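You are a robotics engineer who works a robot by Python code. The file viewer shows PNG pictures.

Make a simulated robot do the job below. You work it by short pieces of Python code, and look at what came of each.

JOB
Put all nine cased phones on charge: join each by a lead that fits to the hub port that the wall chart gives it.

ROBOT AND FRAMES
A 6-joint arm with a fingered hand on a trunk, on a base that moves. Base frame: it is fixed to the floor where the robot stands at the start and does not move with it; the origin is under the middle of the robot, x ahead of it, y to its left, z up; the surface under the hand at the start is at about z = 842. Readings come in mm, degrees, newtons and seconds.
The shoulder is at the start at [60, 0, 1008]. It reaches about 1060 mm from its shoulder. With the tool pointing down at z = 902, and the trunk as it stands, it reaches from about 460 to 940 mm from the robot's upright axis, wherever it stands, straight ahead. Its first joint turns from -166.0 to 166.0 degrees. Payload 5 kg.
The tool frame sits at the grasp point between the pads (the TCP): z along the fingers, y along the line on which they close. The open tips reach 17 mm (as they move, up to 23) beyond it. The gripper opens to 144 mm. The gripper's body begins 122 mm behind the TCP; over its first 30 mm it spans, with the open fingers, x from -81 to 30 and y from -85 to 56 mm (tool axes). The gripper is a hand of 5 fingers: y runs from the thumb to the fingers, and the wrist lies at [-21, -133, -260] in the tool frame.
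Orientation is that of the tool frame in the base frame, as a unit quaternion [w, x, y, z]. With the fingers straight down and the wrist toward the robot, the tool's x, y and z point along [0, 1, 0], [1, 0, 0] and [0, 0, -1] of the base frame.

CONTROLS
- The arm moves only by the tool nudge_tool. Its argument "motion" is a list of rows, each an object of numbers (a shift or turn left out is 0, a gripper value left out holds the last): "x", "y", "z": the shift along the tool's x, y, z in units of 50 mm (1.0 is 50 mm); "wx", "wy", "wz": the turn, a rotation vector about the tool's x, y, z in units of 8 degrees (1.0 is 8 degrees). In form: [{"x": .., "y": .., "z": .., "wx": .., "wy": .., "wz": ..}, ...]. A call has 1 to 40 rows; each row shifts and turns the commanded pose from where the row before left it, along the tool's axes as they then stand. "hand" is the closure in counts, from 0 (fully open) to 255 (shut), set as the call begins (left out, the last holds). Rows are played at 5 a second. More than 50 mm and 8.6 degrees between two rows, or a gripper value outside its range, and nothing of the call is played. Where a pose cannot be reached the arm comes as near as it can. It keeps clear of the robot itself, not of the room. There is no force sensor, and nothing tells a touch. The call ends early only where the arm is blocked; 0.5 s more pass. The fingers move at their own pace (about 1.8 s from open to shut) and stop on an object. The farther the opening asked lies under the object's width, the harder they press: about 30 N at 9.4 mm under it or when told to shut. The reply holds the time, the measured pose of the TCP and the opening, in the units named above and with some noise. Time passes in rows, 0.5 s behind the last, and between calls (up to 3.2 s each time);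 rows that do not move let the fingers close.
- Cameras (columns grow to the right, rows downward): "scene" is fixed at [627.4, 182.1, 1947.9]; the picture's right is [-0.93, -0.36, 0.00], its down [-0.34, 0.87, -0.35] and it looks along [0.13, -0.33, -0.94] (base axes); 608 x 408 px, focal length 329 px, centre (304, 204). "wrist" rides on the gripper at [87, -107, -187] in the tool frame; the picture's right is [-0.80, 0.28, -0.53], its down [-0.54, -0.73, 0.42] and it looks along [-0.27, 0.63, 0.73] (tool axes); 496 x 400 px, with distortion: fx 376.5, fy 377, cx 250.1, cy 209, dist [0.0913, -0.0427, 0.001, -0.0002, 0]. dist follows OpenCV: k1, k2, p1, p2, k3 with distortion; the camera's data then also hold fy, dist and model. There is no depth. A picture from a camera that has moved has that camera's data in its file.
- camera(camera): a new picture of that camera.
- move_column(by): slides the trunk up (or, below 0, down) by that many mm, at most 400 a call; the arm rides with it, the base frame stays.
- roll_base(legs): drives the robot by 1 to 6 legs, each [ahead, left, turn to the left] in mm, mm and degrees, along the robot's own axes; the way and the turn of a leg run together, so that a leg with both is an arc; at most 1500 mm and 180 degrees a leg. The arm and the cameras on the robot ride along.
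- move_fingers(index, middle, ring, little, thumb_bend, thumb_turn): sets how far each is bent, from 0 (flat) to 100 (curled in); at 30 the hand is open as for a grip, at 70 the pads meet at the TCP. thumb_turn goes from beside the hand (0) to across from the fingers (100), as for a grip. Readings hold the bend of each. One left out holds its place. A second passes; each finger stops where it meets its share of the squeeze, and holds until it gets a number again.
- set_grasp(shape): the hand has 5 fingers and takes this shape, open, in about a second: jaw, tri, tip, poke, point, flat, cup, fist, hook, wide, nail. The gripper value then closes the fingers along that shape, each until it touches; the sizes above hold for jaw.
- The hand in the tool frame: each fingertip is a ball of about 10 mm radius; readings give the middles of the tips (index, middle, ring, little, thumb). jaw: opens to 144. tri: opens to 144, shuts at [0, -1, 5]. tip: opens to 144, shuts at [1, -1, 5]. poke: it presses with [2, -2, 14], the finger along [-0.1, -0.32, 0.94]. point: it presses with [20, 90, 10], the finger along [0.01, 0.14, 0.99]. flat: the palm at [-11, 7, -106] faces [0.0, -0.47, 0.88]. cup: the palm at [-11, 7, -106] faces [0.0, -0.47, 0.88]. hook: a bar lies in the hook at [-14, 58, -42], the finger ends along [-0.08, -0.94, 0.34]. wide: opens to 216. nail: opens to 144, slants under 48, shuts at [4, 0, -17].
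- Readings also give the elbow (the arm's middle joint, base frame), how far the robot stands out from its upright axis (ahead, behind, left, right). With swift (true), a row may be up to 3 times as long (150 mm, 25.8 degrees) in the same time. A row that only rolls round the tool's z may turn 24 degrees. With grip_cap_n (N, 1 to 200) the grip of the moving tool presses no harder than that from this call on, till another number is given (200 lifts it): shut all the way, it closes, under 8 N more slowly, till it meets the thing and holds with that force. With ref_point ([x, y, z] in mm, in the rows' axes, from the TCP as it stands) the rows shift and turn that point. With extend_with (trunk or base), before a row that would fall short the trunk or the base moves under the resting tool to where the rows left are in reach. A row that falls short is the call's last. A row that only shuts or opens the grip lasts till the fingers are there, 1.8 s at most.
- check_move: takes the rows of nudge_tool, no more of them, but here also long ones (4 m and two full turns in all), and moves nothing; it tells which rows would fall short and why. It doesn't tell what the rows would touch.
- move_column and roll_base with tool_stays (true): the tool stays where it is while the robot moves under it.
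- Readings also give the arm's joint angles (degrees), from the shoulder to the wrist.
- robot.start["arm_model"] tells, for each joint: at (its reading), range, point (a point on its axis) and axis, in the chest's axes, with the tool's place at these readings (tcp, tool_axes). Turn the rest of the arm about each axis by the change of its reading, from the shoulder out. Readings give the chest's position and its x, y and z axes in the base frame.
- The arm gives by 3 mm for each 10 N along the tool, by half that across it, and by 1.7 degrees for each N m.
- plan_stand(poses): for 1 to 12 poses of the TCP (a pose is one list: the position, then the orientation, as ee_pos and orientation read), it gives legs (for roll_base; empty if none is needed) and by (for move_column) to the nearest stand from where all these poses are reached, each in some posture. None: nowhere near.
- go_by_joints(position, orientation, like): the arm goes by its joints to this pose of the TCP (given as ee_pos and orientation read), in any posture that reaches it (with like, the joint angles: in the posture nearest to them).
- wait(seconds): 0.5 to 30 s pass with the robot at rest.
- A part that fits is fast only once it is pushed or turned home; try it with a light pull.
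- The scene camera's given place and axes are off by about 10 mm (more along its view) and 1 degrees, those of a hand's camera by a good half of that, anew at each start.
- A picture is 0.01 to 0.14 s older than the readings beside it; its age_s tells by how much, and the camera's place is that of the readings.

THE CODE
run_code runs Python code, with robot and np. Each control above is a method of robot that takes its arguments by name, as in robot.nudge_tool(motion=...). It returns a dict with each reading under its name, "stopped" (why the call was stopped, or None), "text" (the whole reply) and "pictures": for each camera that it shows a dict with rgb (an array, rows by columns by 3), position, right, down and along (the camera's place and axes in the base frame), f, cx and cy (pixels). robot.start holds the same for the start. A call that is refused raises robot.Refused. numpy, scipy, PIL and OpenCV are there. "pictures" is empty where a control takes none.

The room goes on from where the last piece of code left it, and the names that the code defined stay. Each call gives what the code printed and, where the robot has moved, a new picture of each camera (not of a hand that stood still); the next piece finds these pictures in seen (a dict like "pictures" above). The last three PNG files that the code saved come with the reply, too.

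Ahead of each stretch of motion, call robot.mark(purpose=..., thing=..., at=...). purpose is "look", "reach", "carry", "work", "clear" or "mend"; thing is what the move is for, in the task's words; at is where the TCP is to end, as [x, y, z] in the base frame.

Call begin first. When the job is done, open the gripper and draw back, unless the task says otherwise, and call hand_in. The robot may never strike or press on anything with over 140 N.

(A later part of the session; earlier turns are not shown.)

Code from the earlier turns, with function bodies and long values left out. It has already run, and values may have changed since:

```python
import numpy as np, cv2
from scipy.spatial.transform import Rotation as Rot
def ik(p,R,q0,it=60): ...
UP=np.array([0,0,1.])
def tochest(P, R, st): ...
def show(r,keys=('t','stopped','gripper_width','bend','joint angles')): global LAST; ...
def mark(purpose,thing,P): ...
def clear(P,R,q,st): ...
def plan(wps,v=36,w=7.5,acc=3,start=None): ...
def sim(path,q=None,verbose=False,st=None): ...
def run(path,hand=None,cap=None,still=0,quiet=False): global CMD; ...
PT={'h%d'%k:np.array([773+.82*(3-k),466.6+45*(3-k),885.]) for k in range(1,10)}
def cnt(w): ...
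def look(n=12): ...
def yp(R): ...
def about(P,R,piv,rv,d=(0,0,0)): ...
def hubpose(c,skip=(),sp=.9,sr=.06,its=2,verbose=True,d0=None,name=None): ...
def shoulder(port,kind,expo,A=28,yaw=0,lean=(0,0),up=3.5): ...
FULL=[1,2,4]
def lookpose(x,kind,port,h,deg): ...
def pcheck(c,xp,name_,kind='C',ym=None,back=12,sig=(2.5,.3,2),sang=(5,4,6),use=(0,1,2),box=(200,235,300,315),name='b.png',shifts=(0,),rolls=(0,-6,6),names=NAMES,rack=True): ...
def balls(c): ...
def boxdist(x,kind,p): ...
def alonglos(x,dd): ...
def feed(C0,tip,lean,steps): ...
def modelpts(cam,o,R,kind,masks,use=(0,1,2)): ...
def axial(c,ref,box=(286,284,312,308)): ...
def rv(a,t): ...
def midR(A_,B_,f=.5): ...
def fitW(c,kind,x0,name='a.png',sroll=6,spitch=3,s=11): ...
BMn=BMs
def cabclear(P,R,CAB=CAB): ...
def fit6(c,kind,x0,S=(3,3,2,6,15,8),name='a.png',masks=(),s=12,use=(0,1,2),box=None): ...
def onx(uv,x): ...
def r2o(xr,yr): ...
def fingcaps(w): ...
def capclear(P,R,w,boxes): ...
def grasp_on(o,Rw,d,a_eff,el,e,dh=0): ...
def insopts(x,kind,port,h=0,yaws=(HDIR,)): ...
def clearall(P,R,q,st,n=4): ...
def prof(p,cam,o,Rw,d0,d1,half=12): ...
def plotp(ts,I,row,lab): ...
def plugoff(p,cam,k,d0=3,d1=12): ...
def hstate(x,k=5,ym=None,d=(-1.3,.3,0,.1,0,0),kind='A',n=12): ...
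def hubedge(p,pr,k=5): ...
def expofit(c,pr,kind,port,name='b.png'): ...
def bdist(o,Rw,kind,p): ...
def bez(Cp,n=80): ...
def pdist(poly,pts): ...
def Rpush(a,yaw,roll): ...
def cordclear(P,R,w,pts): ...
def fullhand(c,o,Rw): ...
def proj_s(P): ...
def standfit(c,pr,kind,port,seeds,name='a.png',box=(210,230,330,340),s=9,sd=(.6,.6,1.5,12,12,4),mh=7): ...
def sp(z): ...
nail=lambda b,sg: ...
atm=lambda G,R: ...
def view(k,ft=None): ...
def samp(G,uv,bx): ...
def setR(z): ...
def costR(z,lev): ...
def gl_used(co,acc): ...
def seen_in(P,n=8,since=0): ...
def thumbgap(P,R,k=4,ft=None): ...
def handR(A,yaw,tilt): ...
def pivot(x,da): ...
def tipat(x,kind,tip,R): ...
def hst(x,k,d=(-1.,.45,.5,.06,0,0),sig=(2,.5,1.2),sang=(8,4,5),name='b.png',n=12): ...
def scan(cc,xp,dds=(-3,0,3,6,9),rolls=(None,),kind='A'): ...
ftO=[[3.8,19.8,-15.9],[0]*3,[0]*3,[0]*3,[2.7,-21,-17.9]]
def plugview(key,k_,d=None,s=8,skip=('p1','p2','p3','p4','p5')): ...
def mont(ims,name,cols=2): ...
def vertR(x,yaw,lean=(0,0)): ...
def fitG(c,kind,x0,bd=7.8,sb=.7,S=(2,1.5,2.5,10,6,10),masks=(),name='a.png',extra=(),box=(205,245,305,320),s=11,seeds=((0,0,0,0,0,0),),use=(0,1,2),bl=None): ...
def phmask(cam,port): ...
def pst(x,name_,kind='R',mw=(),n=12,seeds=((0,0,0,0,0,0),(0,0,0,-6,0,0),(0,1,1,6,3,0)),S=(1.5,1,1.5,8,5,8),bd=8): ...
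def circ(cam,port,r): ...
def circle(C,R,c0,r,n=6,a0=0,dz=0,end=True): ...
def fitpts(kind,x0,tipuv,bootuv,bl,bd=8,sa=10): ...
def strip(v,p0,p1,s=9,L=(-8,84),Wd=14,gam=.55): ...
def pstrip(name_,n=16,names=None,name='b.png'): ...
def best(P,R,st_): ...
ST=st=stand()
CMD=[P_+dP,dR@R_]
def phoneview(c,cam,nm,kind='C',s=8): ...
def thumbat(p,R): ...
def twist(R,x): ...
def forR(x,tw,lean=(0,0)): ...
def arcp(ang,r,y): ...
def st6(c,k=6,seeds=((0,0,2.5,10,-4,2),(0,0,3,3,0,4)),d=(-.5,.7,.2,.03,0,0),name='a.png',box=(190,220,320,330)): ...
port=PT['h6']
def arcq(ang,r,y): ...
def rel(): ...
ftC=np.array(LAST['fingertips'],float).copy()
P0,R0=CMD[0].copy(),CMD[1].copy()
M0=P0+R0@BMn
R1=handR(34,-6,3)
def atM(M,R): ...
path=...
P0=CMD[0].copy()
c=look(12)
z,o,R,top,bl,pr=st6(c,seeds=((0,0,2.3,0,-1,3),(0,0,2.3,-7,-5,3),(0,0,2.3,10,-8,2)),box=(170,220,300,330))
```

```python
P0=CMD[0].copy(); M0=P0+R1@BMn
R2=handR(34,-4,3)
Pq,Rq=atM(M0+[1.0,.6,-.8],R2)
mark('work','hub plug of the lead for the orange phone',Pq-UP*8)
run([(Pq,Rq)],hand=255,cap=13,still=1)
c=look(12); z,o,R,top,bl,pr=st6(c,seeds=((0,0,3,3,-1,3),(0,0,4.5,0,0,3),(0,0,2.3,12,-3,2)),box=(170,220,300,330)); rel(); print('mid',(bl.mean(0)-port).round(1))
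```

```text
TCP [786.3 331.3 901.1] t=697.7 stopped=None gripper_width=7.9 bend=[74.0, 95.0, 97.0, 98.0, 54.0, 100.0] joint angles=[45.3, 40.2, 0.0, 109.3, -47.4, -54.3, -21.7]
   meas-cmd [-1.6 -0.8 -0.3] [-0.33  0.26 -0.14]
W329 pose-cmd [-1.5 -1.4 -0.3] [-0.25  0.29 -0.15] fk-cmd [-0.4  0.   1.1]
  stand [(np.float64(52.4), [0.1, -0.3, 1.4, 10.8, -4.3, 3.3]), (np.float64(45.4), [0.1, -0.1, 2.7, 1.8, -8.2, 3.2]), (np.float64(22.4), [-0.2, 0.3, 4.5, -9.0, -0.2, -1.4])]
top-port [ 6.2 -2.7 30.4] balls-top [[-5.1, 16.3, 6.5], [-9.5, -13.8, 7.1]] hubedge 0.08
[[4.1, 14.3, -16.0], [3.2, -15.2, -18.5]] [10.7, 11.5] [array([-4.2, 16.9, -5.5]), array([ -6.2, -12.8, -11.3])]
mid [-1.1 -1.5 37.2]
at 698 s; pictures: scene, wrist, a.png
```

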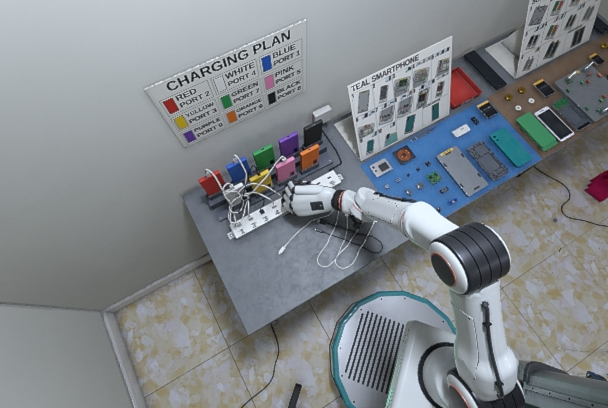

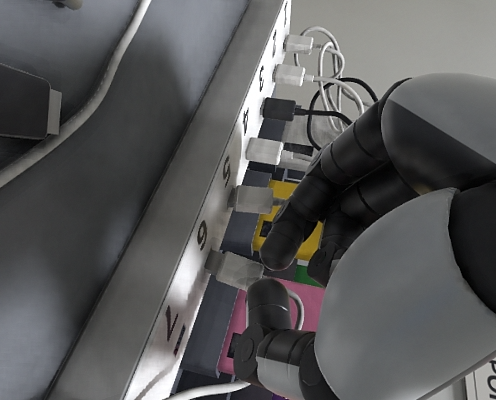

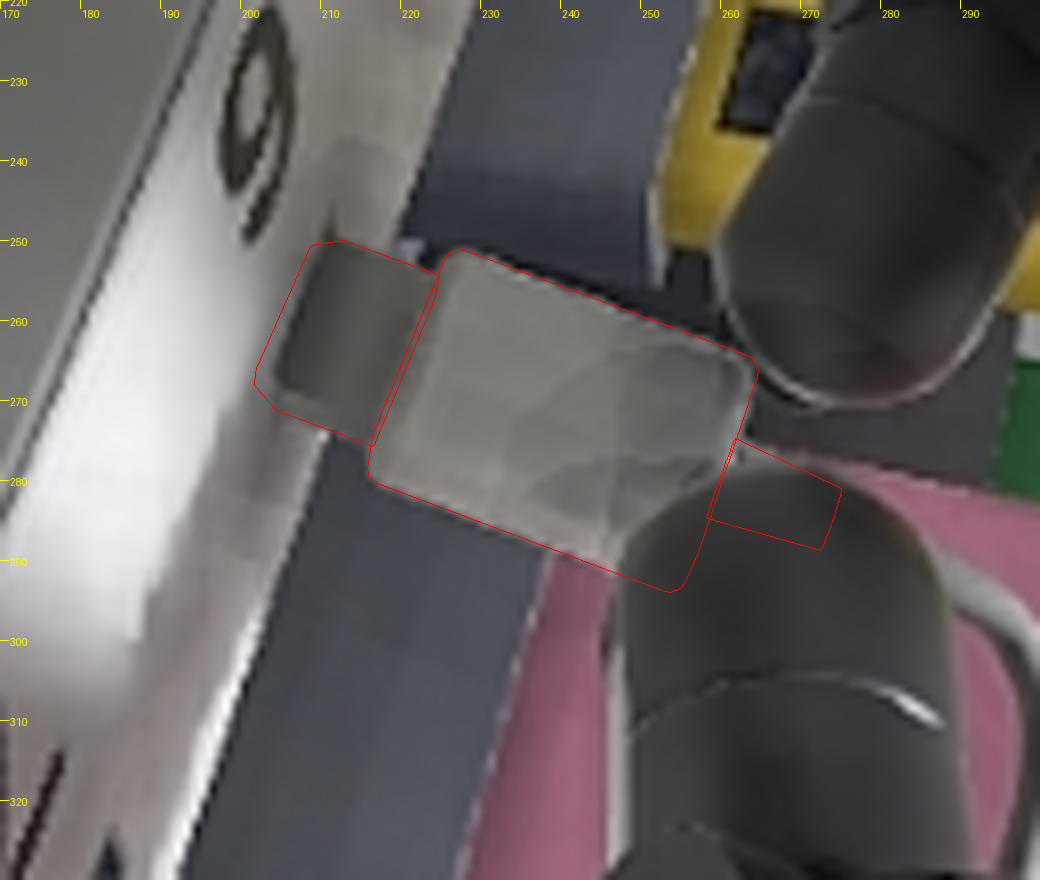

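```python
P0,R0=CMD[0].copy(),CMD[1].copy(); M0=P0+R0@BMn
R3=handR(56,-3,3)
path=[atM(M0+np.array([-1.0,1.2,-.3])*f,midR(R0,R3,f)) for f in (.1,.3,.55,.8,.95,1)]
print(sim(path)); mark('mend','hub plug of the lead for the orange phone',path[-1][0])
run(path)
c=look(12); z,o,R,top,bl,pr=st6(c,seeds=((0,0,2.5,3,-1,3),(0,0,4.,0,0,3),(0,0,1.5,12,-3,2)),box=(170,200,300,310)); rel(); print('mid',(bl.mean(0)-port).round(1))
```

```text
sim: rows 6 err 0.0 jump 13 margin 39 q5 48..53 clear 26 ('curl', 'front') q [ 46.  42.   0.  95. -88. -49.  27.]
(True, array([ 45.56,  41.71,   0.  ,  94.93, -88.44, -48.99,  26.98]))
TCP [783.6 332.5 896.9] t=699.2 stopped=None gripper_width=7.3 bend=[74.0, 100.0, 100.0, 100.0, 53.0, 100.0] joint angles=[45.5, 41.2, 0.0, 95.0, -89.1, -48.7, 27.6]
   meas-cmd [ 0.3 -1.6  1.3] [-0.25  0.23 -0.2 ]
W330 pose-cmd [ 0.3 -1.9  2. ] [-0.24  0.15 -0.24] fk-cmd [ 0.7 -0.5  3. ]
  stand [(np.float64(42.2), [0.2, -0.1, 1.1, 12.8, -0.1, 0.3]), (np.float64(42.2), [0.2, -0.1, 1.1, 12.8, -0.2, 0.4]), (np.float64(40.0), [0.4, -0.0, 0.8, 8.6, -2.7, 0.9])]
top-port [ 7.4 -0.2 30.6] balls-top [[-6.3, 14.0, 8.3], [-9.1, -15.7, 9.5]] hubedge 0.71
[[4.1, 14.3, -16.0], [3.2, -15.2, -18.5]] [10.6, 13.4] [array([-6.7, 13.9, -8.1]), array([ -7.2, -15.8, -10.8])]
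mid [-0.3 -1.  39.5]
at 699 s; pictures: scene, wrist, a.png
```

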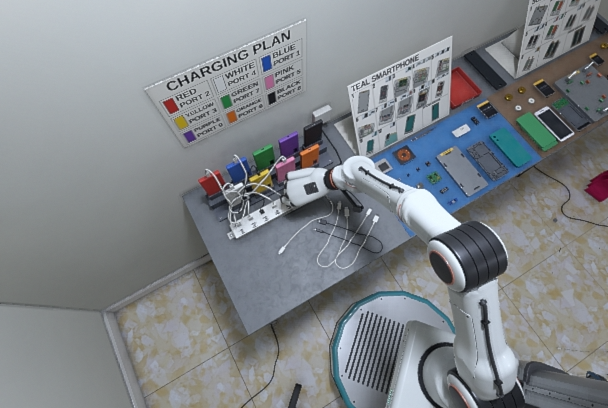

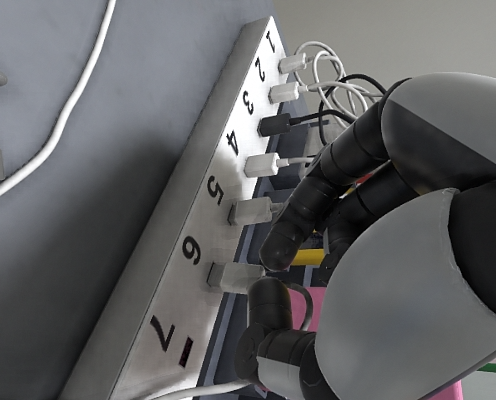

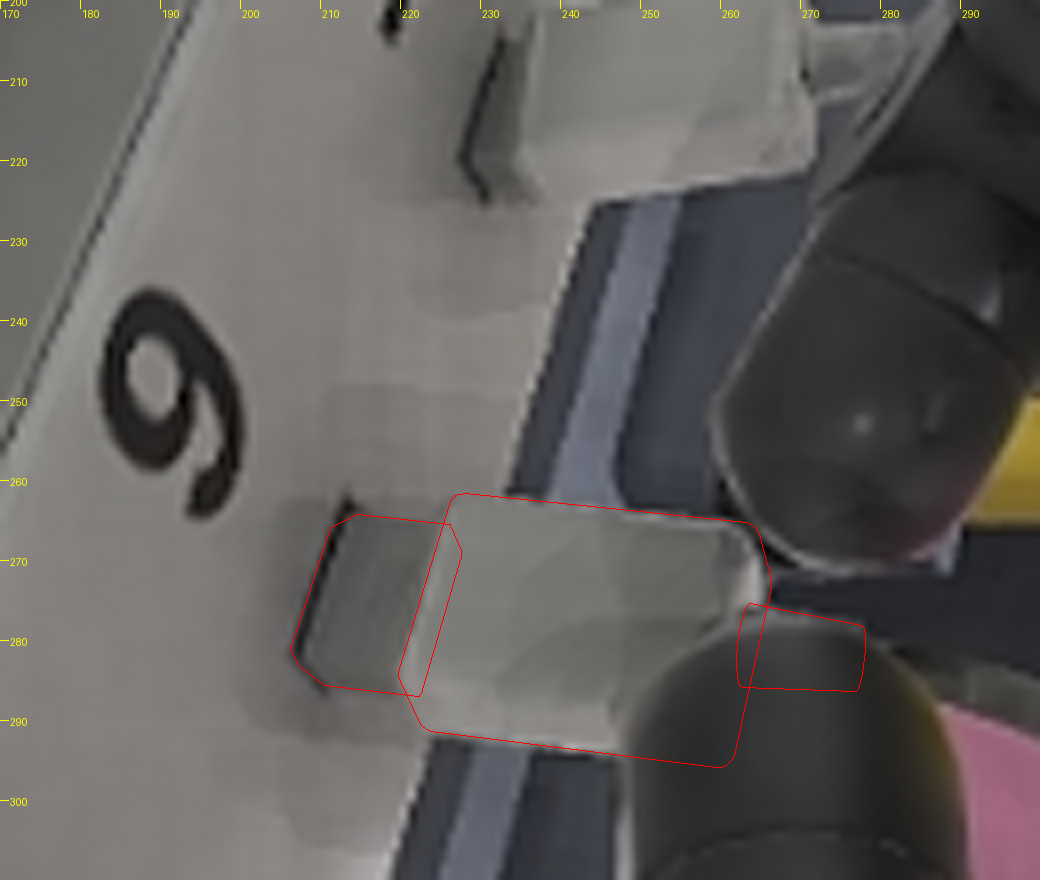

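```python
P0=CMD[0].copy()
run([(P0+[-1.5,.4,-.8],R3),(P0+[-3.2,.9,-1.6],R3),(P0+[-4.6,1.2,-2.4],R3)])
c=look(12); pr=hubpose(c,skip=('p1','p2','p3','p4','p5','p6')); dd6=np.r_[pr[0]-c['pr'][0],np.degrees(Rot.from_matrix(pr[1]@c['pr'][1].T).as_rotvec())]
z,o,R,top,bl,pr=st6(c,seeds=((0,0,2.5,3,-1,3),(0,0,4.,0,0,3),(0,0,1.5,8,0,2)),d=dd6,box=(170,200,300,310)); rel(); print('mid',(bl.mean(0)-port).round(1))
```

```text
TCP [779.8 334.1 895.6] t=700.0 stopped=None gripper_width=7.3 bend=[74.0, 100.0, 100.0, 100.0, 53.0, 100.0] joint angles=[45.4, 40.9, 0.0, 95.8, -88.7, -48.4, 27.2]
   meas-cmd [ 1.1 -1.2  2.4] [-0.29  0.34 -0.21]
W331 pose-cmd [ 0.9 -1.4  2.4] [-0.29  0.31 -0.31] fk-cmd [ 1.4 -0.7  3.6]
  hub pose [-0.57  0.41  0.25  0.09  0.   -0.09] +- [0.16 0.11 0.13] [('d1', np.float64(0.97), [-0.0, -0.1]), ('d2', np.float64(0.96), [-0.0, -0.1]), ('d3', np.float64(0.96), [0.0, 0.1]), ('d4', np.float64(0.96), [-0.1, -0.0]), ('d5', np.float64(0.95), [-0.0, 0.1]), ('d6', np.float64(0.96), [0.0, -0.1]), ('d7', np.float64(0.96), [0.1, 0.1]), ('p7', np.float64(0.99), [0.0, -0.0])]
  stand [(np.float64(30.9), [0.2, -0.2, 2.7, 2.5, 0.2, 2.8]), (np.float64(30.8), [0.2, -0.1, 2.3, -0.1, -1.5, 2.2]), (np.float64(29.9), [0.2, -0.2, 2.5, 0.8, -0.7, 2.4])]
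top-port [ 1.6 -0.1 29.8] balls-top [[-4.4, 15.3, 7.2], [-6.7, -14.0, 8.6]] hubedge 0.03
[[4.1, 14.3, -16.0], [2.2, -14.8, -18.4]] [10.9, 11.5] [array([-7.1, 15.5, -4.2]), array([ -8.3, -13.8,  -7.6])]
mid [-3.9  0.6 37.7]
at 700 s; pictures: scene, wrist, a.png
```

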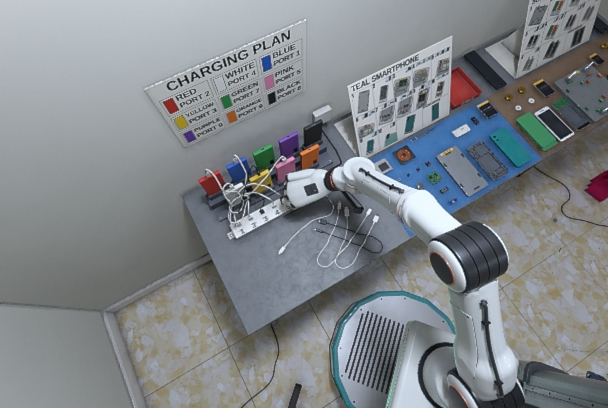

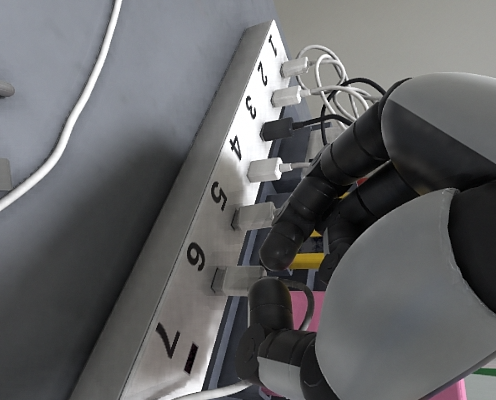

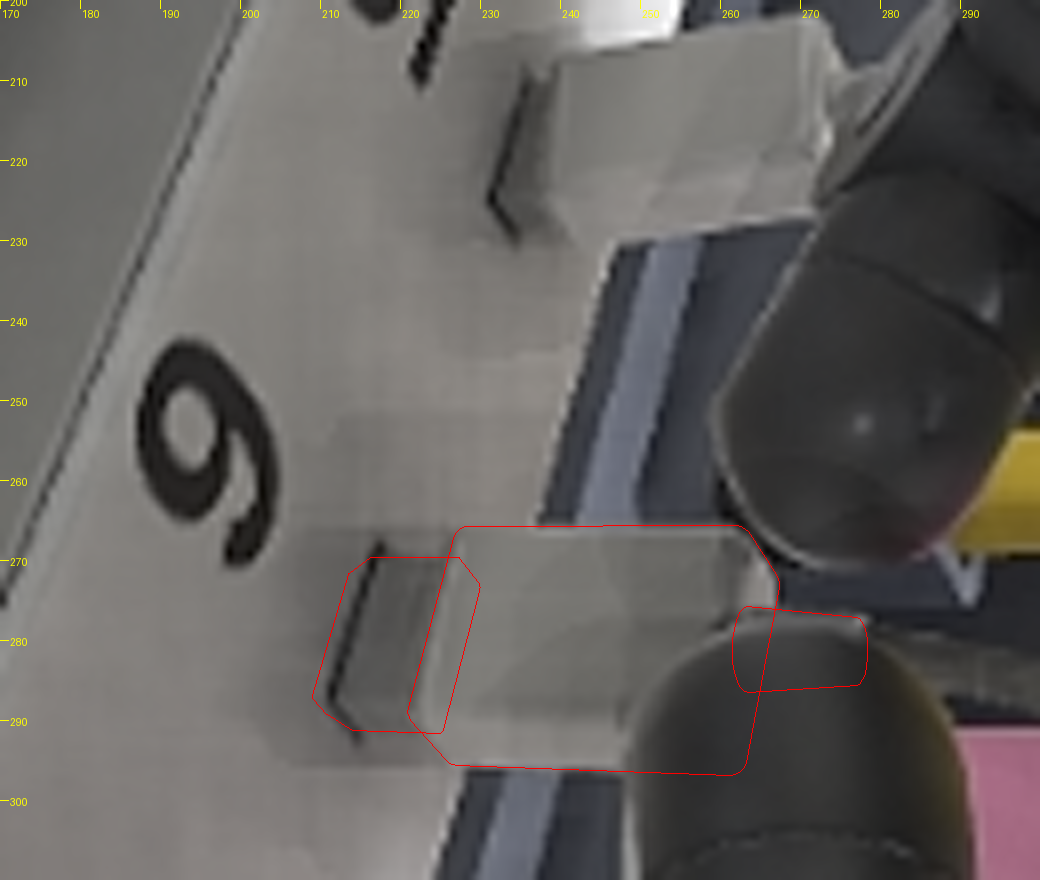

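```python
P0,R0=CMD[0].copy(),CMD[1].copy(); piv=port+UP*30
mark('work','hub plug of the lead for the orange phone',P0-UP*11)
run([about(P0,R0,piv,[0,0,w_],np.array([dx_,dy_,-dz_])) for dz_,w_,dx_,dy_ in((1.5,1,-.2,0),(3.2,2,-.4,0),(5,3,-.5,-.2),(6.5,3,-.5,0))])
def hs6(c,seeds,k=6,box=(170,200,300,310)):
    global z,o,R,top,bl,pr
    pr=hubpose(c,skip=tuple('p%d'%j for j in set(FULL)|{k}),verbose=False); d=np.r_[pr[0]-c['pr'][0],np.degrees(Rot.from_matrix(pr[1]@c['pr'][1].T).as_rotvec())]
    z,o,R,top,bl,pr=st6(c,k,seeds=seeds,d=d,box=box); rel(); print('mid',(bl.mean(0)-PT['h%d'%k]).round(1))
c=look(12); hs6(c,((0,0,3,1,0,3),(0,0,5.,0,0,3),(0,0,7,0,0,3),(0,0,1.5,10,0,2)))
```

```text
TCP [778.4 336.3 891.6] t=701.2 stopped=None gripper_width=8.6 bend=[74.0, 100.0, 100.0, 100.0, 53.0, 100.0] joint angles=[45.8, 42.3, 0.0, 93.9, -90.6, -51.3, 28.2]
   meas-cmd [0.3 0.6 4.9] [-0.23  0.48 -0.34]
W332 pose-cmd [-0.  -0.2  5. ] [-0.25  0.48 -0.3 ] fk-cmd [1.5 1.  5.8]
  stand [(np.float64(20.4), [-0.2, 0.1, 4.5, -3.5, -0.1, 2.9]), (np.float64(20.0), [-0.2, 0.1, 4.5, -3.2, 0.0, 2.8]), (np.float64(19.5), [-0.2, 0.2, 4.0, -5.8, -1.8, 1.8])]
top-port [-2.2  0.  27.9] balls-top [[-2.0, 16.6, 4.6], [-2.9, -11.5, 7.3]] hubedge -0.08
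[[4.4, 15.1, -15.1], [2.2, -13.7, -18.6]] [10.4, 8.7] [array([-4.7, 16.6, -1.1]), array([ -7.4, -11.4,  -2.8])]
mid [-4.6  2.6 33.9]
at 701 s; pictures: scene, wrist, a.png
```

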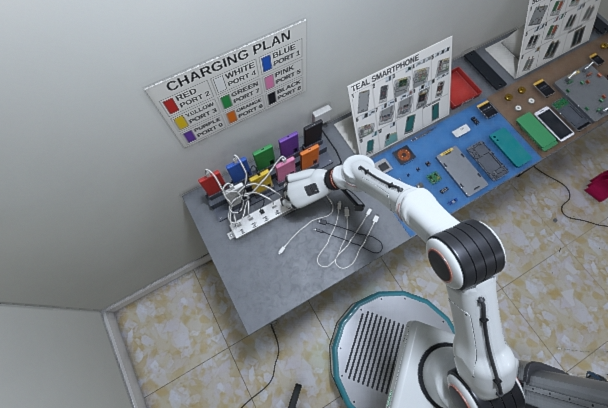

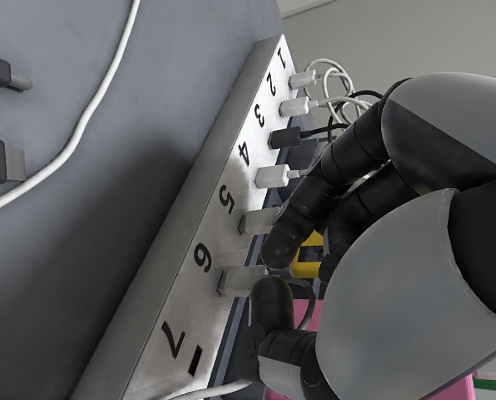

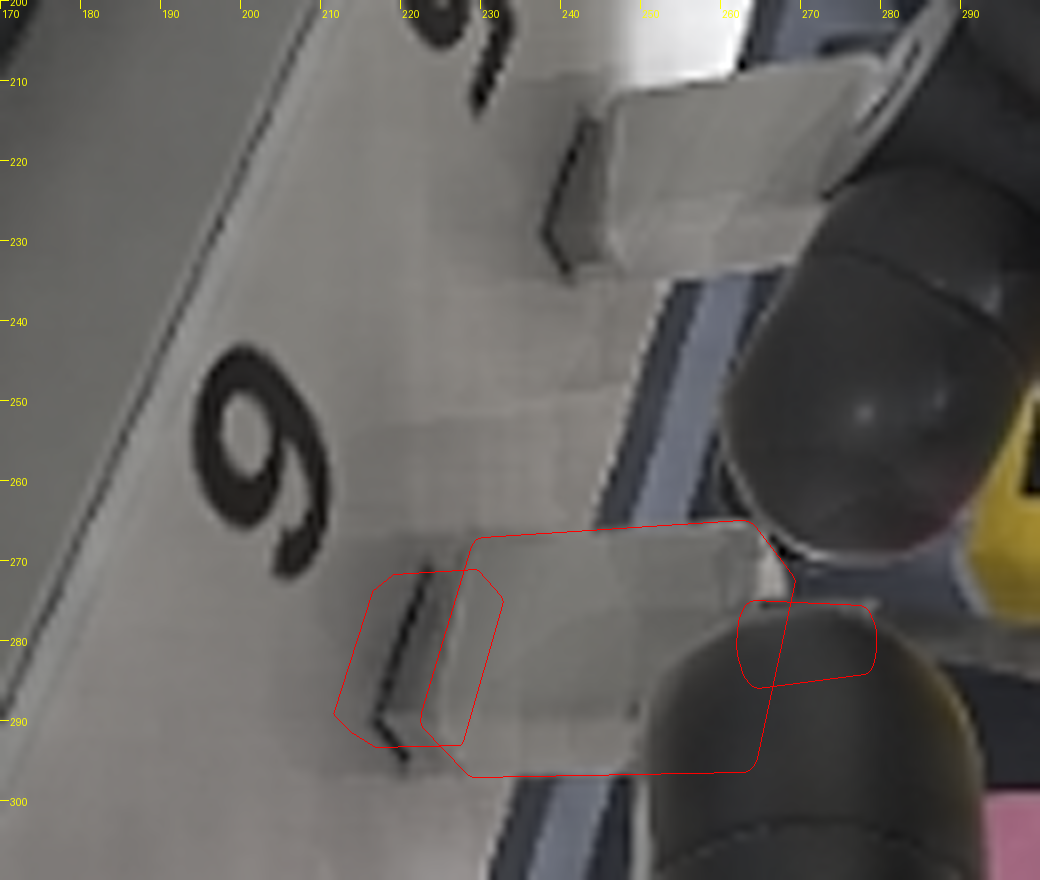

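```python
P0,R0=CMD[0].copy(),CMD[1].copy(); piv=port+UP*28
run([about(P0,R0,piv,[0,0,w_],np.array([dx_,dy_,-dz_])) for dz_,w_,dx_,dy_ in((1.5,0,.4,-.6),(3.2,1,.7,-1.3),(4.8,0,1.0,-1.4),(6,.5,1.0,-1.6))],still=1)
c=look(12); hs6(c,((0,0,5,0,0,3),(0,0,7.,0,0,3),(0,0,8.7,0,0,3)))
```

```text
TCP [778.7 333.3 888.3] t=702.4 stopped=None gripper_width=9.3 bend=[74.0, 100.0, 100.0, 100.0, 53.0, 100.0] joint angles=[46.2, 42.9, 0.0, 93.6, -90.3, -52.2, 27.5]
   meas-cmd [-0.3 -0.9  7.6] [-0.08  0.2  -0.2 ]
W333 pose-cmd [-0.7 -1.1  7.7] [-0.08  0.2  -0.22] fk-cmd [0.1 0.6 8.2]
  stand [(np.float64(13.8), [0.0, -0.0, 4.8, -1.0, -2.4, 1.9]), (np.float64(13.6), [-0.0, 0.0, 4.7, -2.6, -3.5, 1.3]), (np.float64(13.5), [0.0, 0.1, 4.5, -3.1, -3.8, 1.7])]
top-port [-0.6 -1.4 27.7] balls-top [[-3.9, 15.7, 2.1], [-5.8, -14.1, 4.1]] hubedge 0.03
[[3.5, 13.1, -15.2], [2.6, -15.3, -19.0]] [8.4, 8.6] [array([-1.5, 15.9, -3.6]), array([ -4.8, -13.8,  -6. ])]
mid [-5.4 -0.5 30.7]
at 702 s; pictures: scene, wrist, a.png
```

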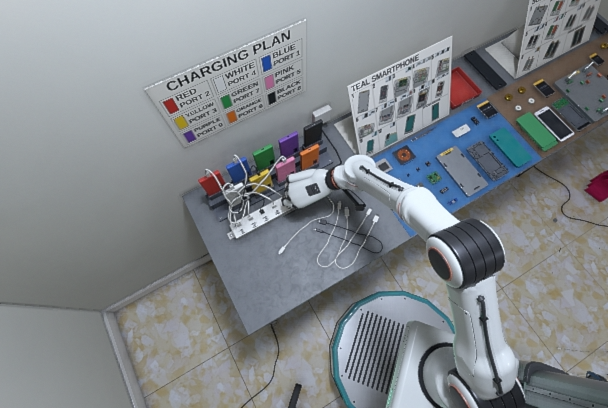

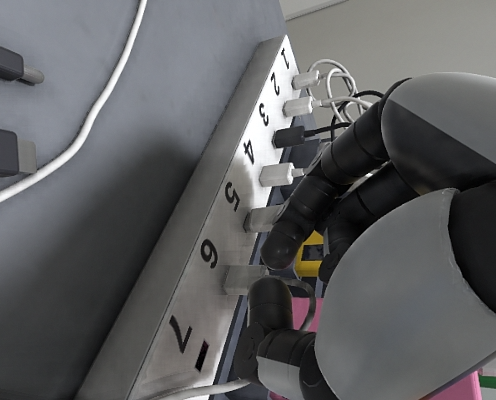

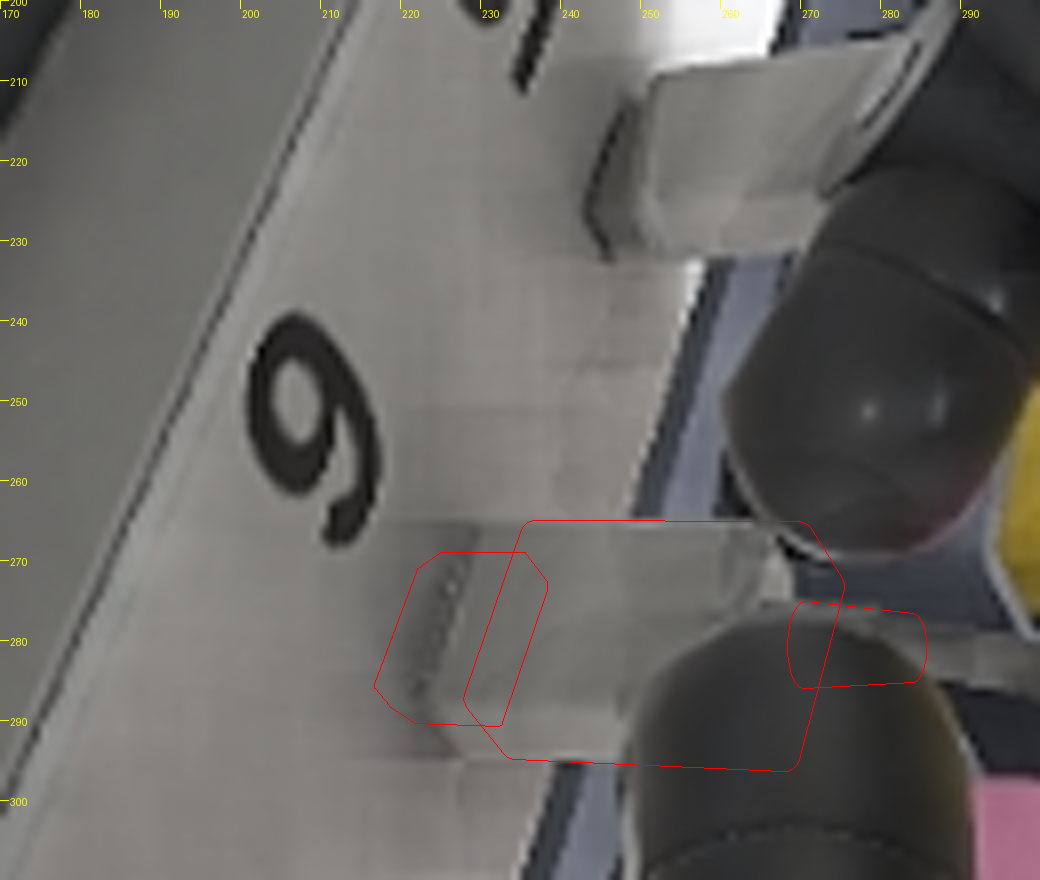

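```python
P0,R0=CMD[0].copy(),CMD[1].copy(); piv=port+UP*25
run([about(P0,R0,piv,[0,0,w_],np.array([dx_,dy_,-dz_])) for dz_,w_,dx_,dy_ in((1.2,1,.3,.5),(2.4,-.5,.5,0),(3.2,0,.5,.3))],still=1)
c=look(16)
im1=plugview(c['key'],6,s=12,skip=('p1','p2','p3','p4','p5','p6')); im1.save('a.png')
```

```text
TCP [778.  333.2 888.5] t=703.2 stopped=None gripper_width=10.7 bend=[74.0, 100.0, 100.0, 100.0, 53.0, 100.0] joint angles=[46.3, 43.0, 0.0, 93.6, -89.9, -52.0, 27.5]
   meas-cmd [-1.5 -1.3 11. ] [ 0.13  0.25 -0.51]
W334 pose-cmd [-1.4 -1.9 11.4] [ 0.17  0.23 -0.57] fk-cmd [ 0.6 -1.1 10.8]
at 703 s; pictures: scene, wrist, a.png
```

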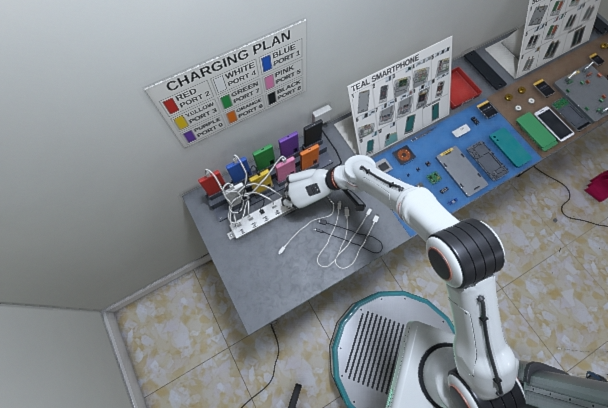

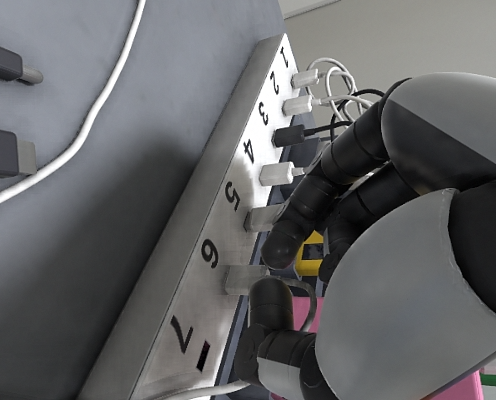

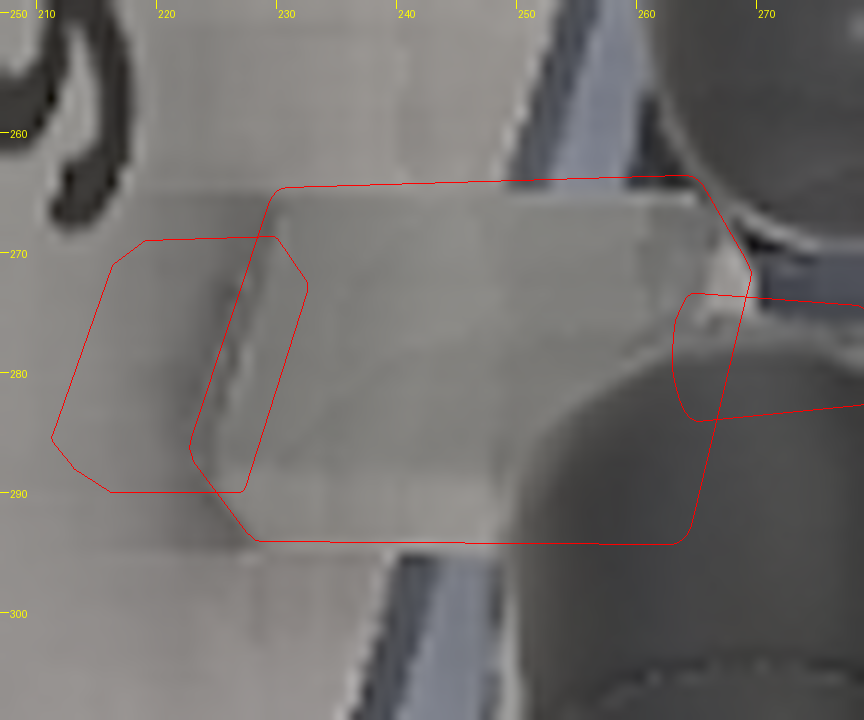

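```python
FULL=[1,2,4,5,3,6]
p5=PT['h5']; ft12=np.array(LAST['fingertips'],float).copy(); ft12[0]=[4.5,16.7,-15.2]; ft12[4]=[2.7,-17.8,-18.3]
for A_ in (33,45,56,65):
    for yw_ in (4,0,-4,-8,-12):
        Ps,Rs=shoulder(p5,'A',4,A=A_,yaw=yw_,up=7); Ps=Ps+[-2,0,0]
        ok=ik(*tochest(Ps,Rs,st),np.array(LAST['joint angles'],float))
        print(A_,yw_,'open: th',thumbgap(Ps,Rs,6,ft12)[0],'ix',thumbgap(Ps,Rs,4,ft12)[1:],'down: th',thumbgap(Ps-UP*5,Rs,6,ftC)[0],'ix',thumbgap(Ps-UP*5,Rs,4,ftC)[1:],round(clear(Ps,Rs,ok[0],st)[0]))
plugview(c['key'],5,s=12,skip=('p1','p2','p3','p4','p5','p6')).save('a.png')
```

```text
33 4 open: th (6.1, -1.4) ix [(8.2, 8.0), (9.0, 6.9)] down: th (2.3, -4.6) ix [(7.8, 10.1), (7.3, 8.7)] 33
33 0 open: th (6.5, 0.3) ix [(7.2, 6.0), (7.4, 4.6)] down: th (2.8, -2.4) ix [(6.4, 7.9), (5.4, 6.5)] 33
33 -4 open: th (7.2, 2.3) ix [(6.3, 3.9), (6.0, 2.5)] down: th (3.7, 0.1) ix [(4.9, 5.8), (3.7, 4.4)] 33
33 -8 open: th (8.2, 4.5) ix [(5.6, 1.9), (5.0, 0.5)] down: th (4.9, 2.6) ix [(3.6, 3.8), (2.3, 2.4)] 33
33 -12 open: th (9.3, 6.8) ix [(5.2, 0.3), (4.2, -1.1)] down: th (6.2, 5.2) ix [(2.5, 2.1), (1.1, 0.3)] 33
45 4 open: th (6.9, -1.0) ix [(8.9, 8.1), (10.2, 7.0)] down: th (3.1, -4.6) ix [(8.5, 9.6), (8.1, 8.2)] 38
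45 0 open: th (7.1, 0.3) ix [(8.1, 6.2), (8.8, 4.9)] down: th (3.3, -2.9) ix [(7.2, 7.5), (6.5, 6.1)] 38
45 -4 open: th (7.7, 2.0) ix [(7.5, 4.4), (7.7, 3.0)] down: th (3.9, -0.8) ix [(6.1, 5.6), (5.0, 4.2)] 38
45 -8 open: th (8.4, 4.0) ix [(7.1, 2.7), (6.9, 1.3)] down: th (4.8, 1.5) ix [(5.1, 3.8), (3.9, 2.4)] 38
45 -12 open: th (9.4, 6.2) ix [(6.9, 1.4), (6.4, -0.0)] down: th (6.0, 4.0) ix [(4.4, 2.3), (3.0, 0.6)] 38
56 4 open: th (7.5, -0.6) ix [(9.4, 8.0), (11.1, 7.0)] down: th (3.6, -4.5) ix [(8.9, 9.0), (8.7, 7.6)] 29
56 0 open: th (7.6, 0.3) ix [(8.8, 6.3), (9.9, 5.1)] down: th (3.7, -3.4) ix [(7.9, 7.1), (7.3, 5.7)] 28
56 -4 open: th (7.9, 1.6) ix [(8.4, 4.8), (9.1, 3.4)] down: th (4.0, -1.7) ix [(7.0, 5.4), (6.2, 4.0)] 27
56 -8 open: th (8.5, 3.4) ix [(8.1, 3.4), (8.5, 2.0)] down: th (4.7, 0.4) ix [(6.3, 4.0), (5.3, 2.5)] 26
56 -12 open: th (9.3, 5.4) ix [(8.1, 2.5), (8.2, 1.1)] down: th (5.7, 2.7) ix [(5.9, 2.8), (4.7, 1.2)] 25
65 4 open: th (7.8, -0.4) ix [(9.8, 7.9), (11.7, 6.8)] down: th (3.8, -4.4) ix [(9.2, 8.6), (9.0, 7.2)] 17
65 0 open: th (7.8, 0.1) ix [(9.2, 6.4), (10.7, 5.1)] down: th (3.8, -3.8) ix [(8.3, 6.8), (7.9, 5.4)] 16
65 -4 open: th (8.0, 1.2) ix [(8.9, 5.1), (10.0, 3.7)] down: th (4.0, -2.5) ix [(7.6, 5.4), (7.0, 4.0)] 15
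65 -8 open: th (8.4, 2.8) ix [(8.8, 4.1), (9.6, 2.7)] down: th (4.4, -0.6) ix [(7.2, 4.2), (6.4, 2.7)] 14
65 -12 open: th (9.1, 4.6) ix [(8.9, 3.4), (9.5, 2.0)] down: th (5.3, 1.6) ix [(7.0, 3.3), (6.1, 1.8)] 14
at 703 s; pictures: a.png
```

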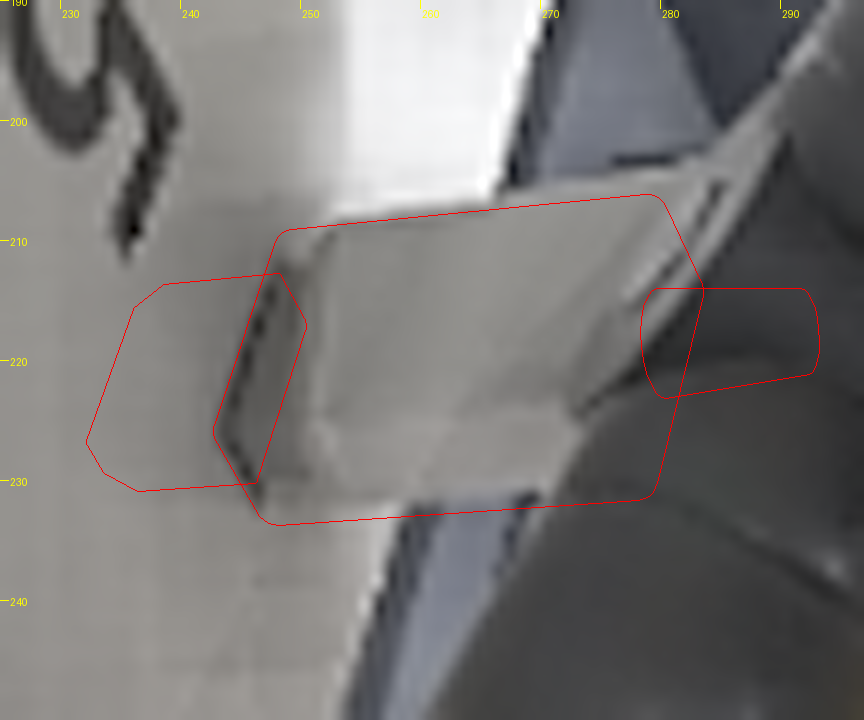

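```python
P0,R0=CMD[0].copy(),CMD[1].copy()
mark('work','hub plug of the lead for the orange phone',P0+UP*12)
run([(P0+UP*4,R0),(P0+[0,-.5,8.5],R0),(P0+[0,-.8,11.5],R0)],cap=8)
R5=handR(54,-9,3); q6=PT['h6']
M0=CMD[0]+R0@BMn; print((M0-q6).round(1))
wps=[atM(M0+[-8,0,3],R0),atM(q6+[-26,6,39],midR(R0,R5,.3)),atM(q6+[-31,24,40],midR(R0,R5,.6)),atM(p5+[-27,-4,39],R5),atM(p5+[-15,0,37.5],R5)]
path=plan(wps,v=16,acc=2); print(sim(path))
mark('clear','hub plug of the lead for the orange phone',wps[1][0]); run([tuple(CMD)],hand=cnt(14))
mark('mend','hub plug of the lead for the pink phone',wps[-1][0]); run(path)
c=look(16); hs6(c,((0,0,5,0,0,3),(0,0,4,0,3,3),(0,0,6.5,0,0,3)),k=5)
plugview(c['key'],6,s=10,skip=('p1','p2','p3','p4','p5','p6')).save('b.png')
```

```text
TCP [778.1 333.3 890.5] t=704.3 stopped=None gripper_width=8.0 bend=[74.0, 98.0, 100.0, 100.0, 53.0, 100.0] joint angles=[46.3, 42.7, 0.0, 93.5, -90.8, -52.3, 28.3]
   meas-cmd [-1.4 -0.4  1.5] [-0.06  0.47 -0.14]
[-3.5 -1.9 30.3]
  sim: rows 6 err 0.0 jump 5 margin 42 q5 39..52 clear 37 ('curl', 'front') q [ 39.  37.   0. 103. -75. -39.  15.]
(True, array([ 39.42,  37.33,   0.  , 103.37, -74.89, -38.97,  15.08]))
TCP [778.5 333.2 889.1] t=705.4 stopped=None gripper_width=13.5 bend=[73.0, 94.0, 95.0, 96.0, 52.0, 100.0] joint angles=[46.3, 42.9, 0.0, 93.4, -90.5, -52.4, 27.9]
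   meas-cmd [-1.  -0.5  0.1] [-0.13  0.34 -0.17]
TCP [769.  377.6 896.4] t=707.1 stopped=None gripper_width=15.0 bend=[73.0, 93.0, 95.0, 96.0, 52.0, 100.0] joint angles=[39.4, 37.2, 0.0, 103.3, -75.9, -38.5, 15.8]
   meas-cmd [-0.3 -0.9 -0.2] [-0.37  0.39 -0.08]
W335 pose-cmd [-0.3 -1.2 -0.6] [-0.4   0.36 -0.06] fk-cmd [-0.  -0.4  0.6]
  stand [(np.float64(31.5), [0.1, -0.5, 5.3, -1.5, 6.6, 1.4]), (np.float64(31.2), [0.0, -0.5, 5.2, -2.0, 6.4, 1.4]), (np.float64(31.1), [0.0, -0.5, 5.2, -1.9, 6.5, 1.5])]
top-port [-0.7  3.2 27. ] balls-top [[-11.2, 14.5, 10.7], [-16.2, -19.6, 10.1]] hubedge -0.09
[[3.5, 17.8, -16.0], [3.3, -19.4, -16.2]] [15.9, 20.1] [array([-12.6,  13.2, -10.8]), array([ -8.2, -20.6, -16.1])]
mid [-14.5   0.7  37.4]
at 707 s; pictures: scene, wrist, a.png, b.png
```

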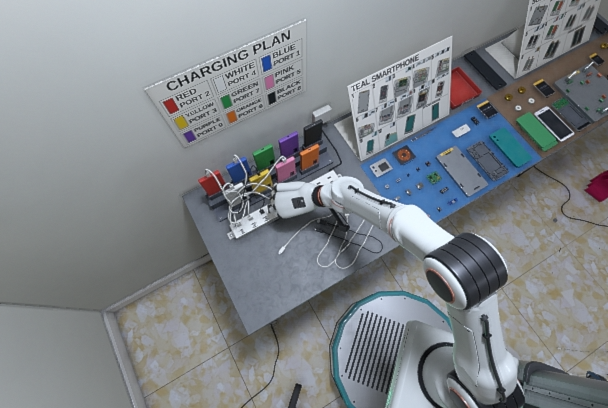

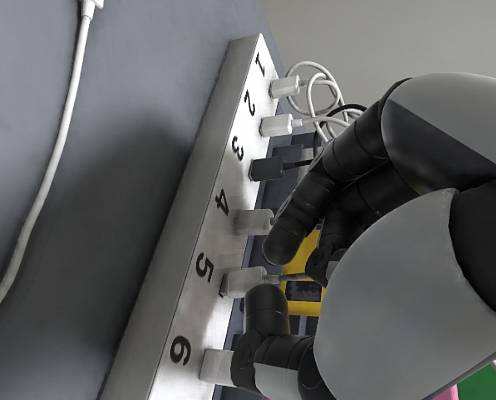

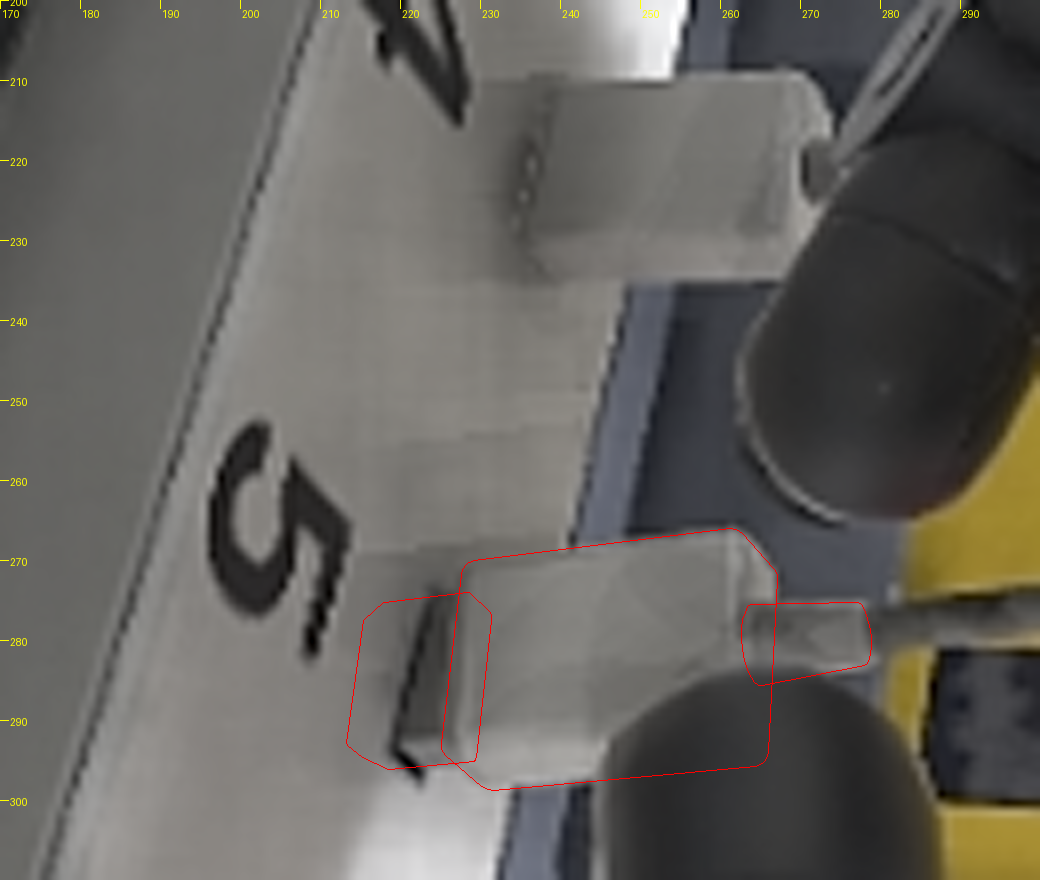

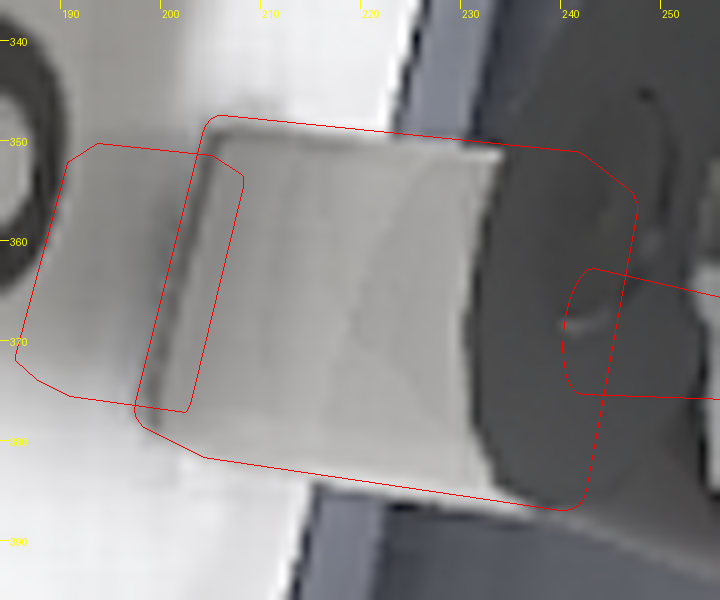

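```python
P0=CMD[0].copy()
mark('work','hub plug of the lead for the pink phone',P0+[11,0,-11])
run([(P0+[3,.8,-.3],R5),(P0+[7.5,1.7,-1.2],R5),(P0+[11.3,2.0,-2.8],R5)])
run([(P0+[11.5,2.0,-3.4],R5)],hand=255,cap=13,still=1)
c=look(12); hs6(c,((0,0,5.3,0,5,2),(0,0,6.5,0,2,3)),k=5)
```

```text
TCP [779.5 380.5 893.7] t=708.0 stopped=None gripper_width=13.7 bend=[73.0, 93.0, 95.0, 96.0, 52.0, 100.0] joint angles=[39.3, 38.7, 0.0, 101.0, -76.7, -38.6, 17.0]
   meas-cmd [-1.1  0.1 -0.1] [-0.19  0.1  -0.01]
TCP [780.5 381.1 893.9] t=709.5 stopped=None gripper_width=6.9 bend=[74.0, 99.0, 100.0, 100.0, 53.0, 100.0] joint angles=[39.3, 38.8, 0.0, 100.9, -76.5, -38.7, 16.8]
   meas-cmd [-0.3  0.6  0.7] [-0.09  0.01  0.13]
W336 pose-cmd [-0.8  0.3  0.5] [-0.1   0.06  0.1 ] fk-cmd [ 0.5 -0.3  2.5]
  stand [(np.float64(27.6), [0.2, -0.4, 5.5, 2.3, 6.5, 1.6]), (np.float64(27.3), [0.2, -0.4, 5.6, 2.1, 6.7, 2.2])]
top-port [ 1.5  3.3 26.8] balls-top [[-2.8, 14.0, 7.7], [-9.4, -14.5, 9.1]] hubedge -0.01
[[4.0, 13.8, -14.9], [3.0, -14.9, -18.2]] [10.9, 12.6] [array([-9.1, 13.1, -3. ]), array([ -7.1, -15.3,  -9.8])]
mid [-4.6  3.  35.2]
at 710 s; pictures: scene, wrist, a.png
```

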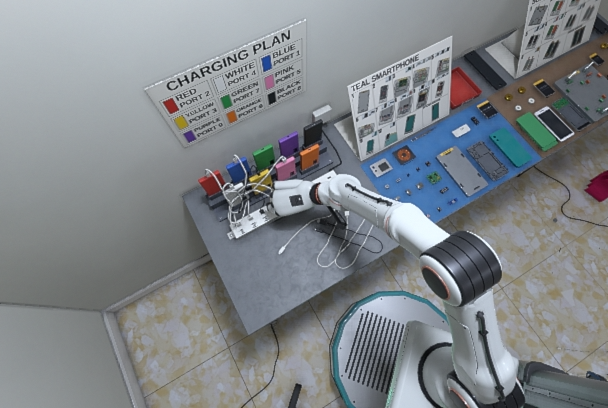

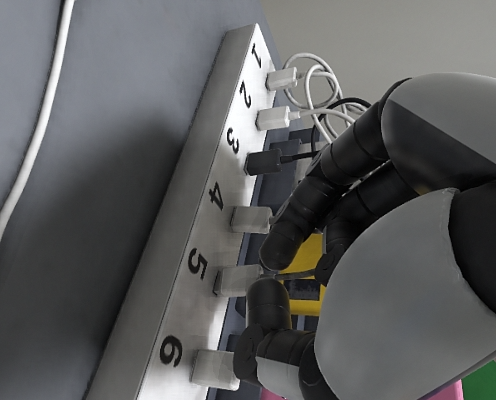

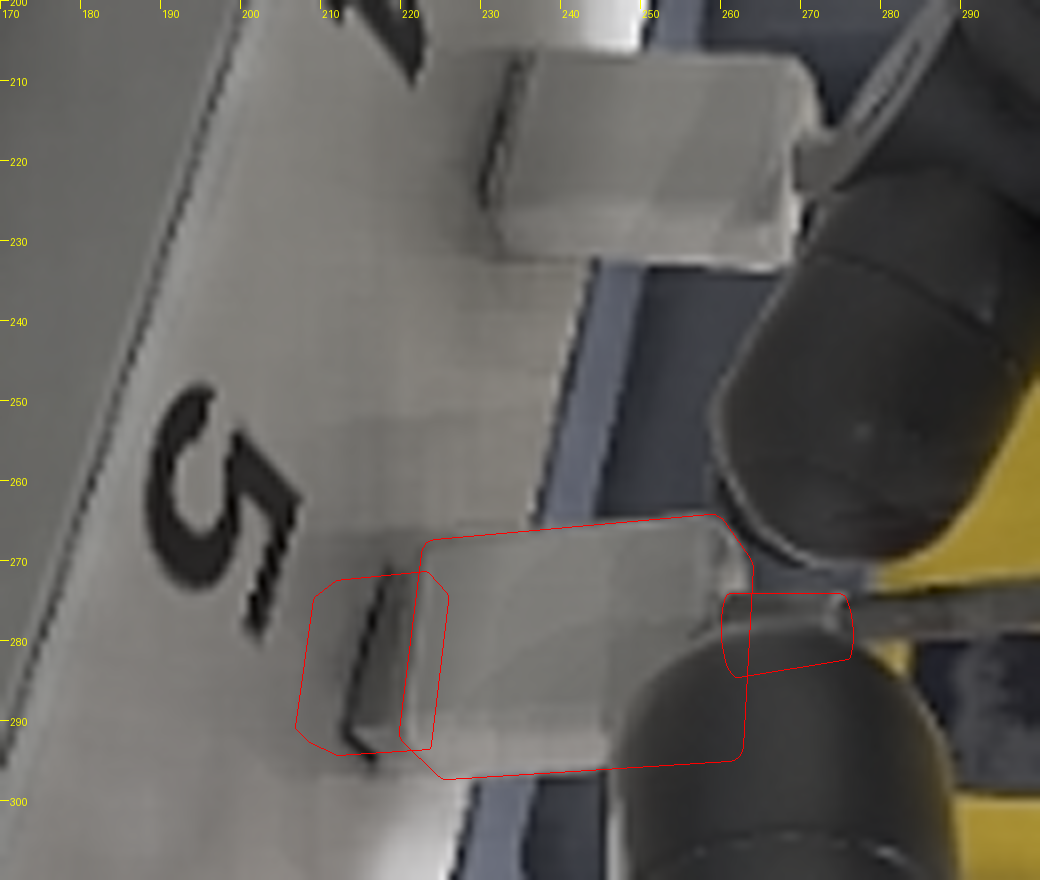

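```python
P0,R0=CMD[0].copy(),CMD[1].copy(); piv=p5+[0,14,30]
run([about(P0,R0,piv,[0,0,w_],np.array([dx_,dy_,-dz_])) for dz_,w_,dx_,dy_ in((1,1,-.4,-1.2),(2.8,2.5,-.7,-2.6),(5,3.5,-.7,-3.4),(7.5,3.5,-.5,-3.6),(9.8,4.3,-.3,-3.3),(11.5,3.3,-.3,-3.8),(12.8,3.6,-.3,-3.6))],still=1)
c=look(16); sk=('p1','p2','p3','p4','p5','p6'); mont([plugview(c['key'],k_,s=7,skip=sk) for k_ in (5,6,4,3)],'a.png')
```

```text
TCP [780.5 376.9 888.1] t=711.4 stopped=None gripper_width=7.7 bend=[74.0, 100.0, 100.0, 100.0, 53.0, 100.0] joint angles=[40.5, 40.4, 0.0, 99.2, -79.1, -42.2, 17.6]
   meas-cmd [-0.8 -0.5  7.7] [-0.17 -0.27  0.13]
W337 pose-cmd [-1.3 -0.5  8.3] [-0.23 -0.22  0.06] fk-cmd [0.7 0.1 9.2]
at 712 s; pictures: scene, wrist, a.png
```

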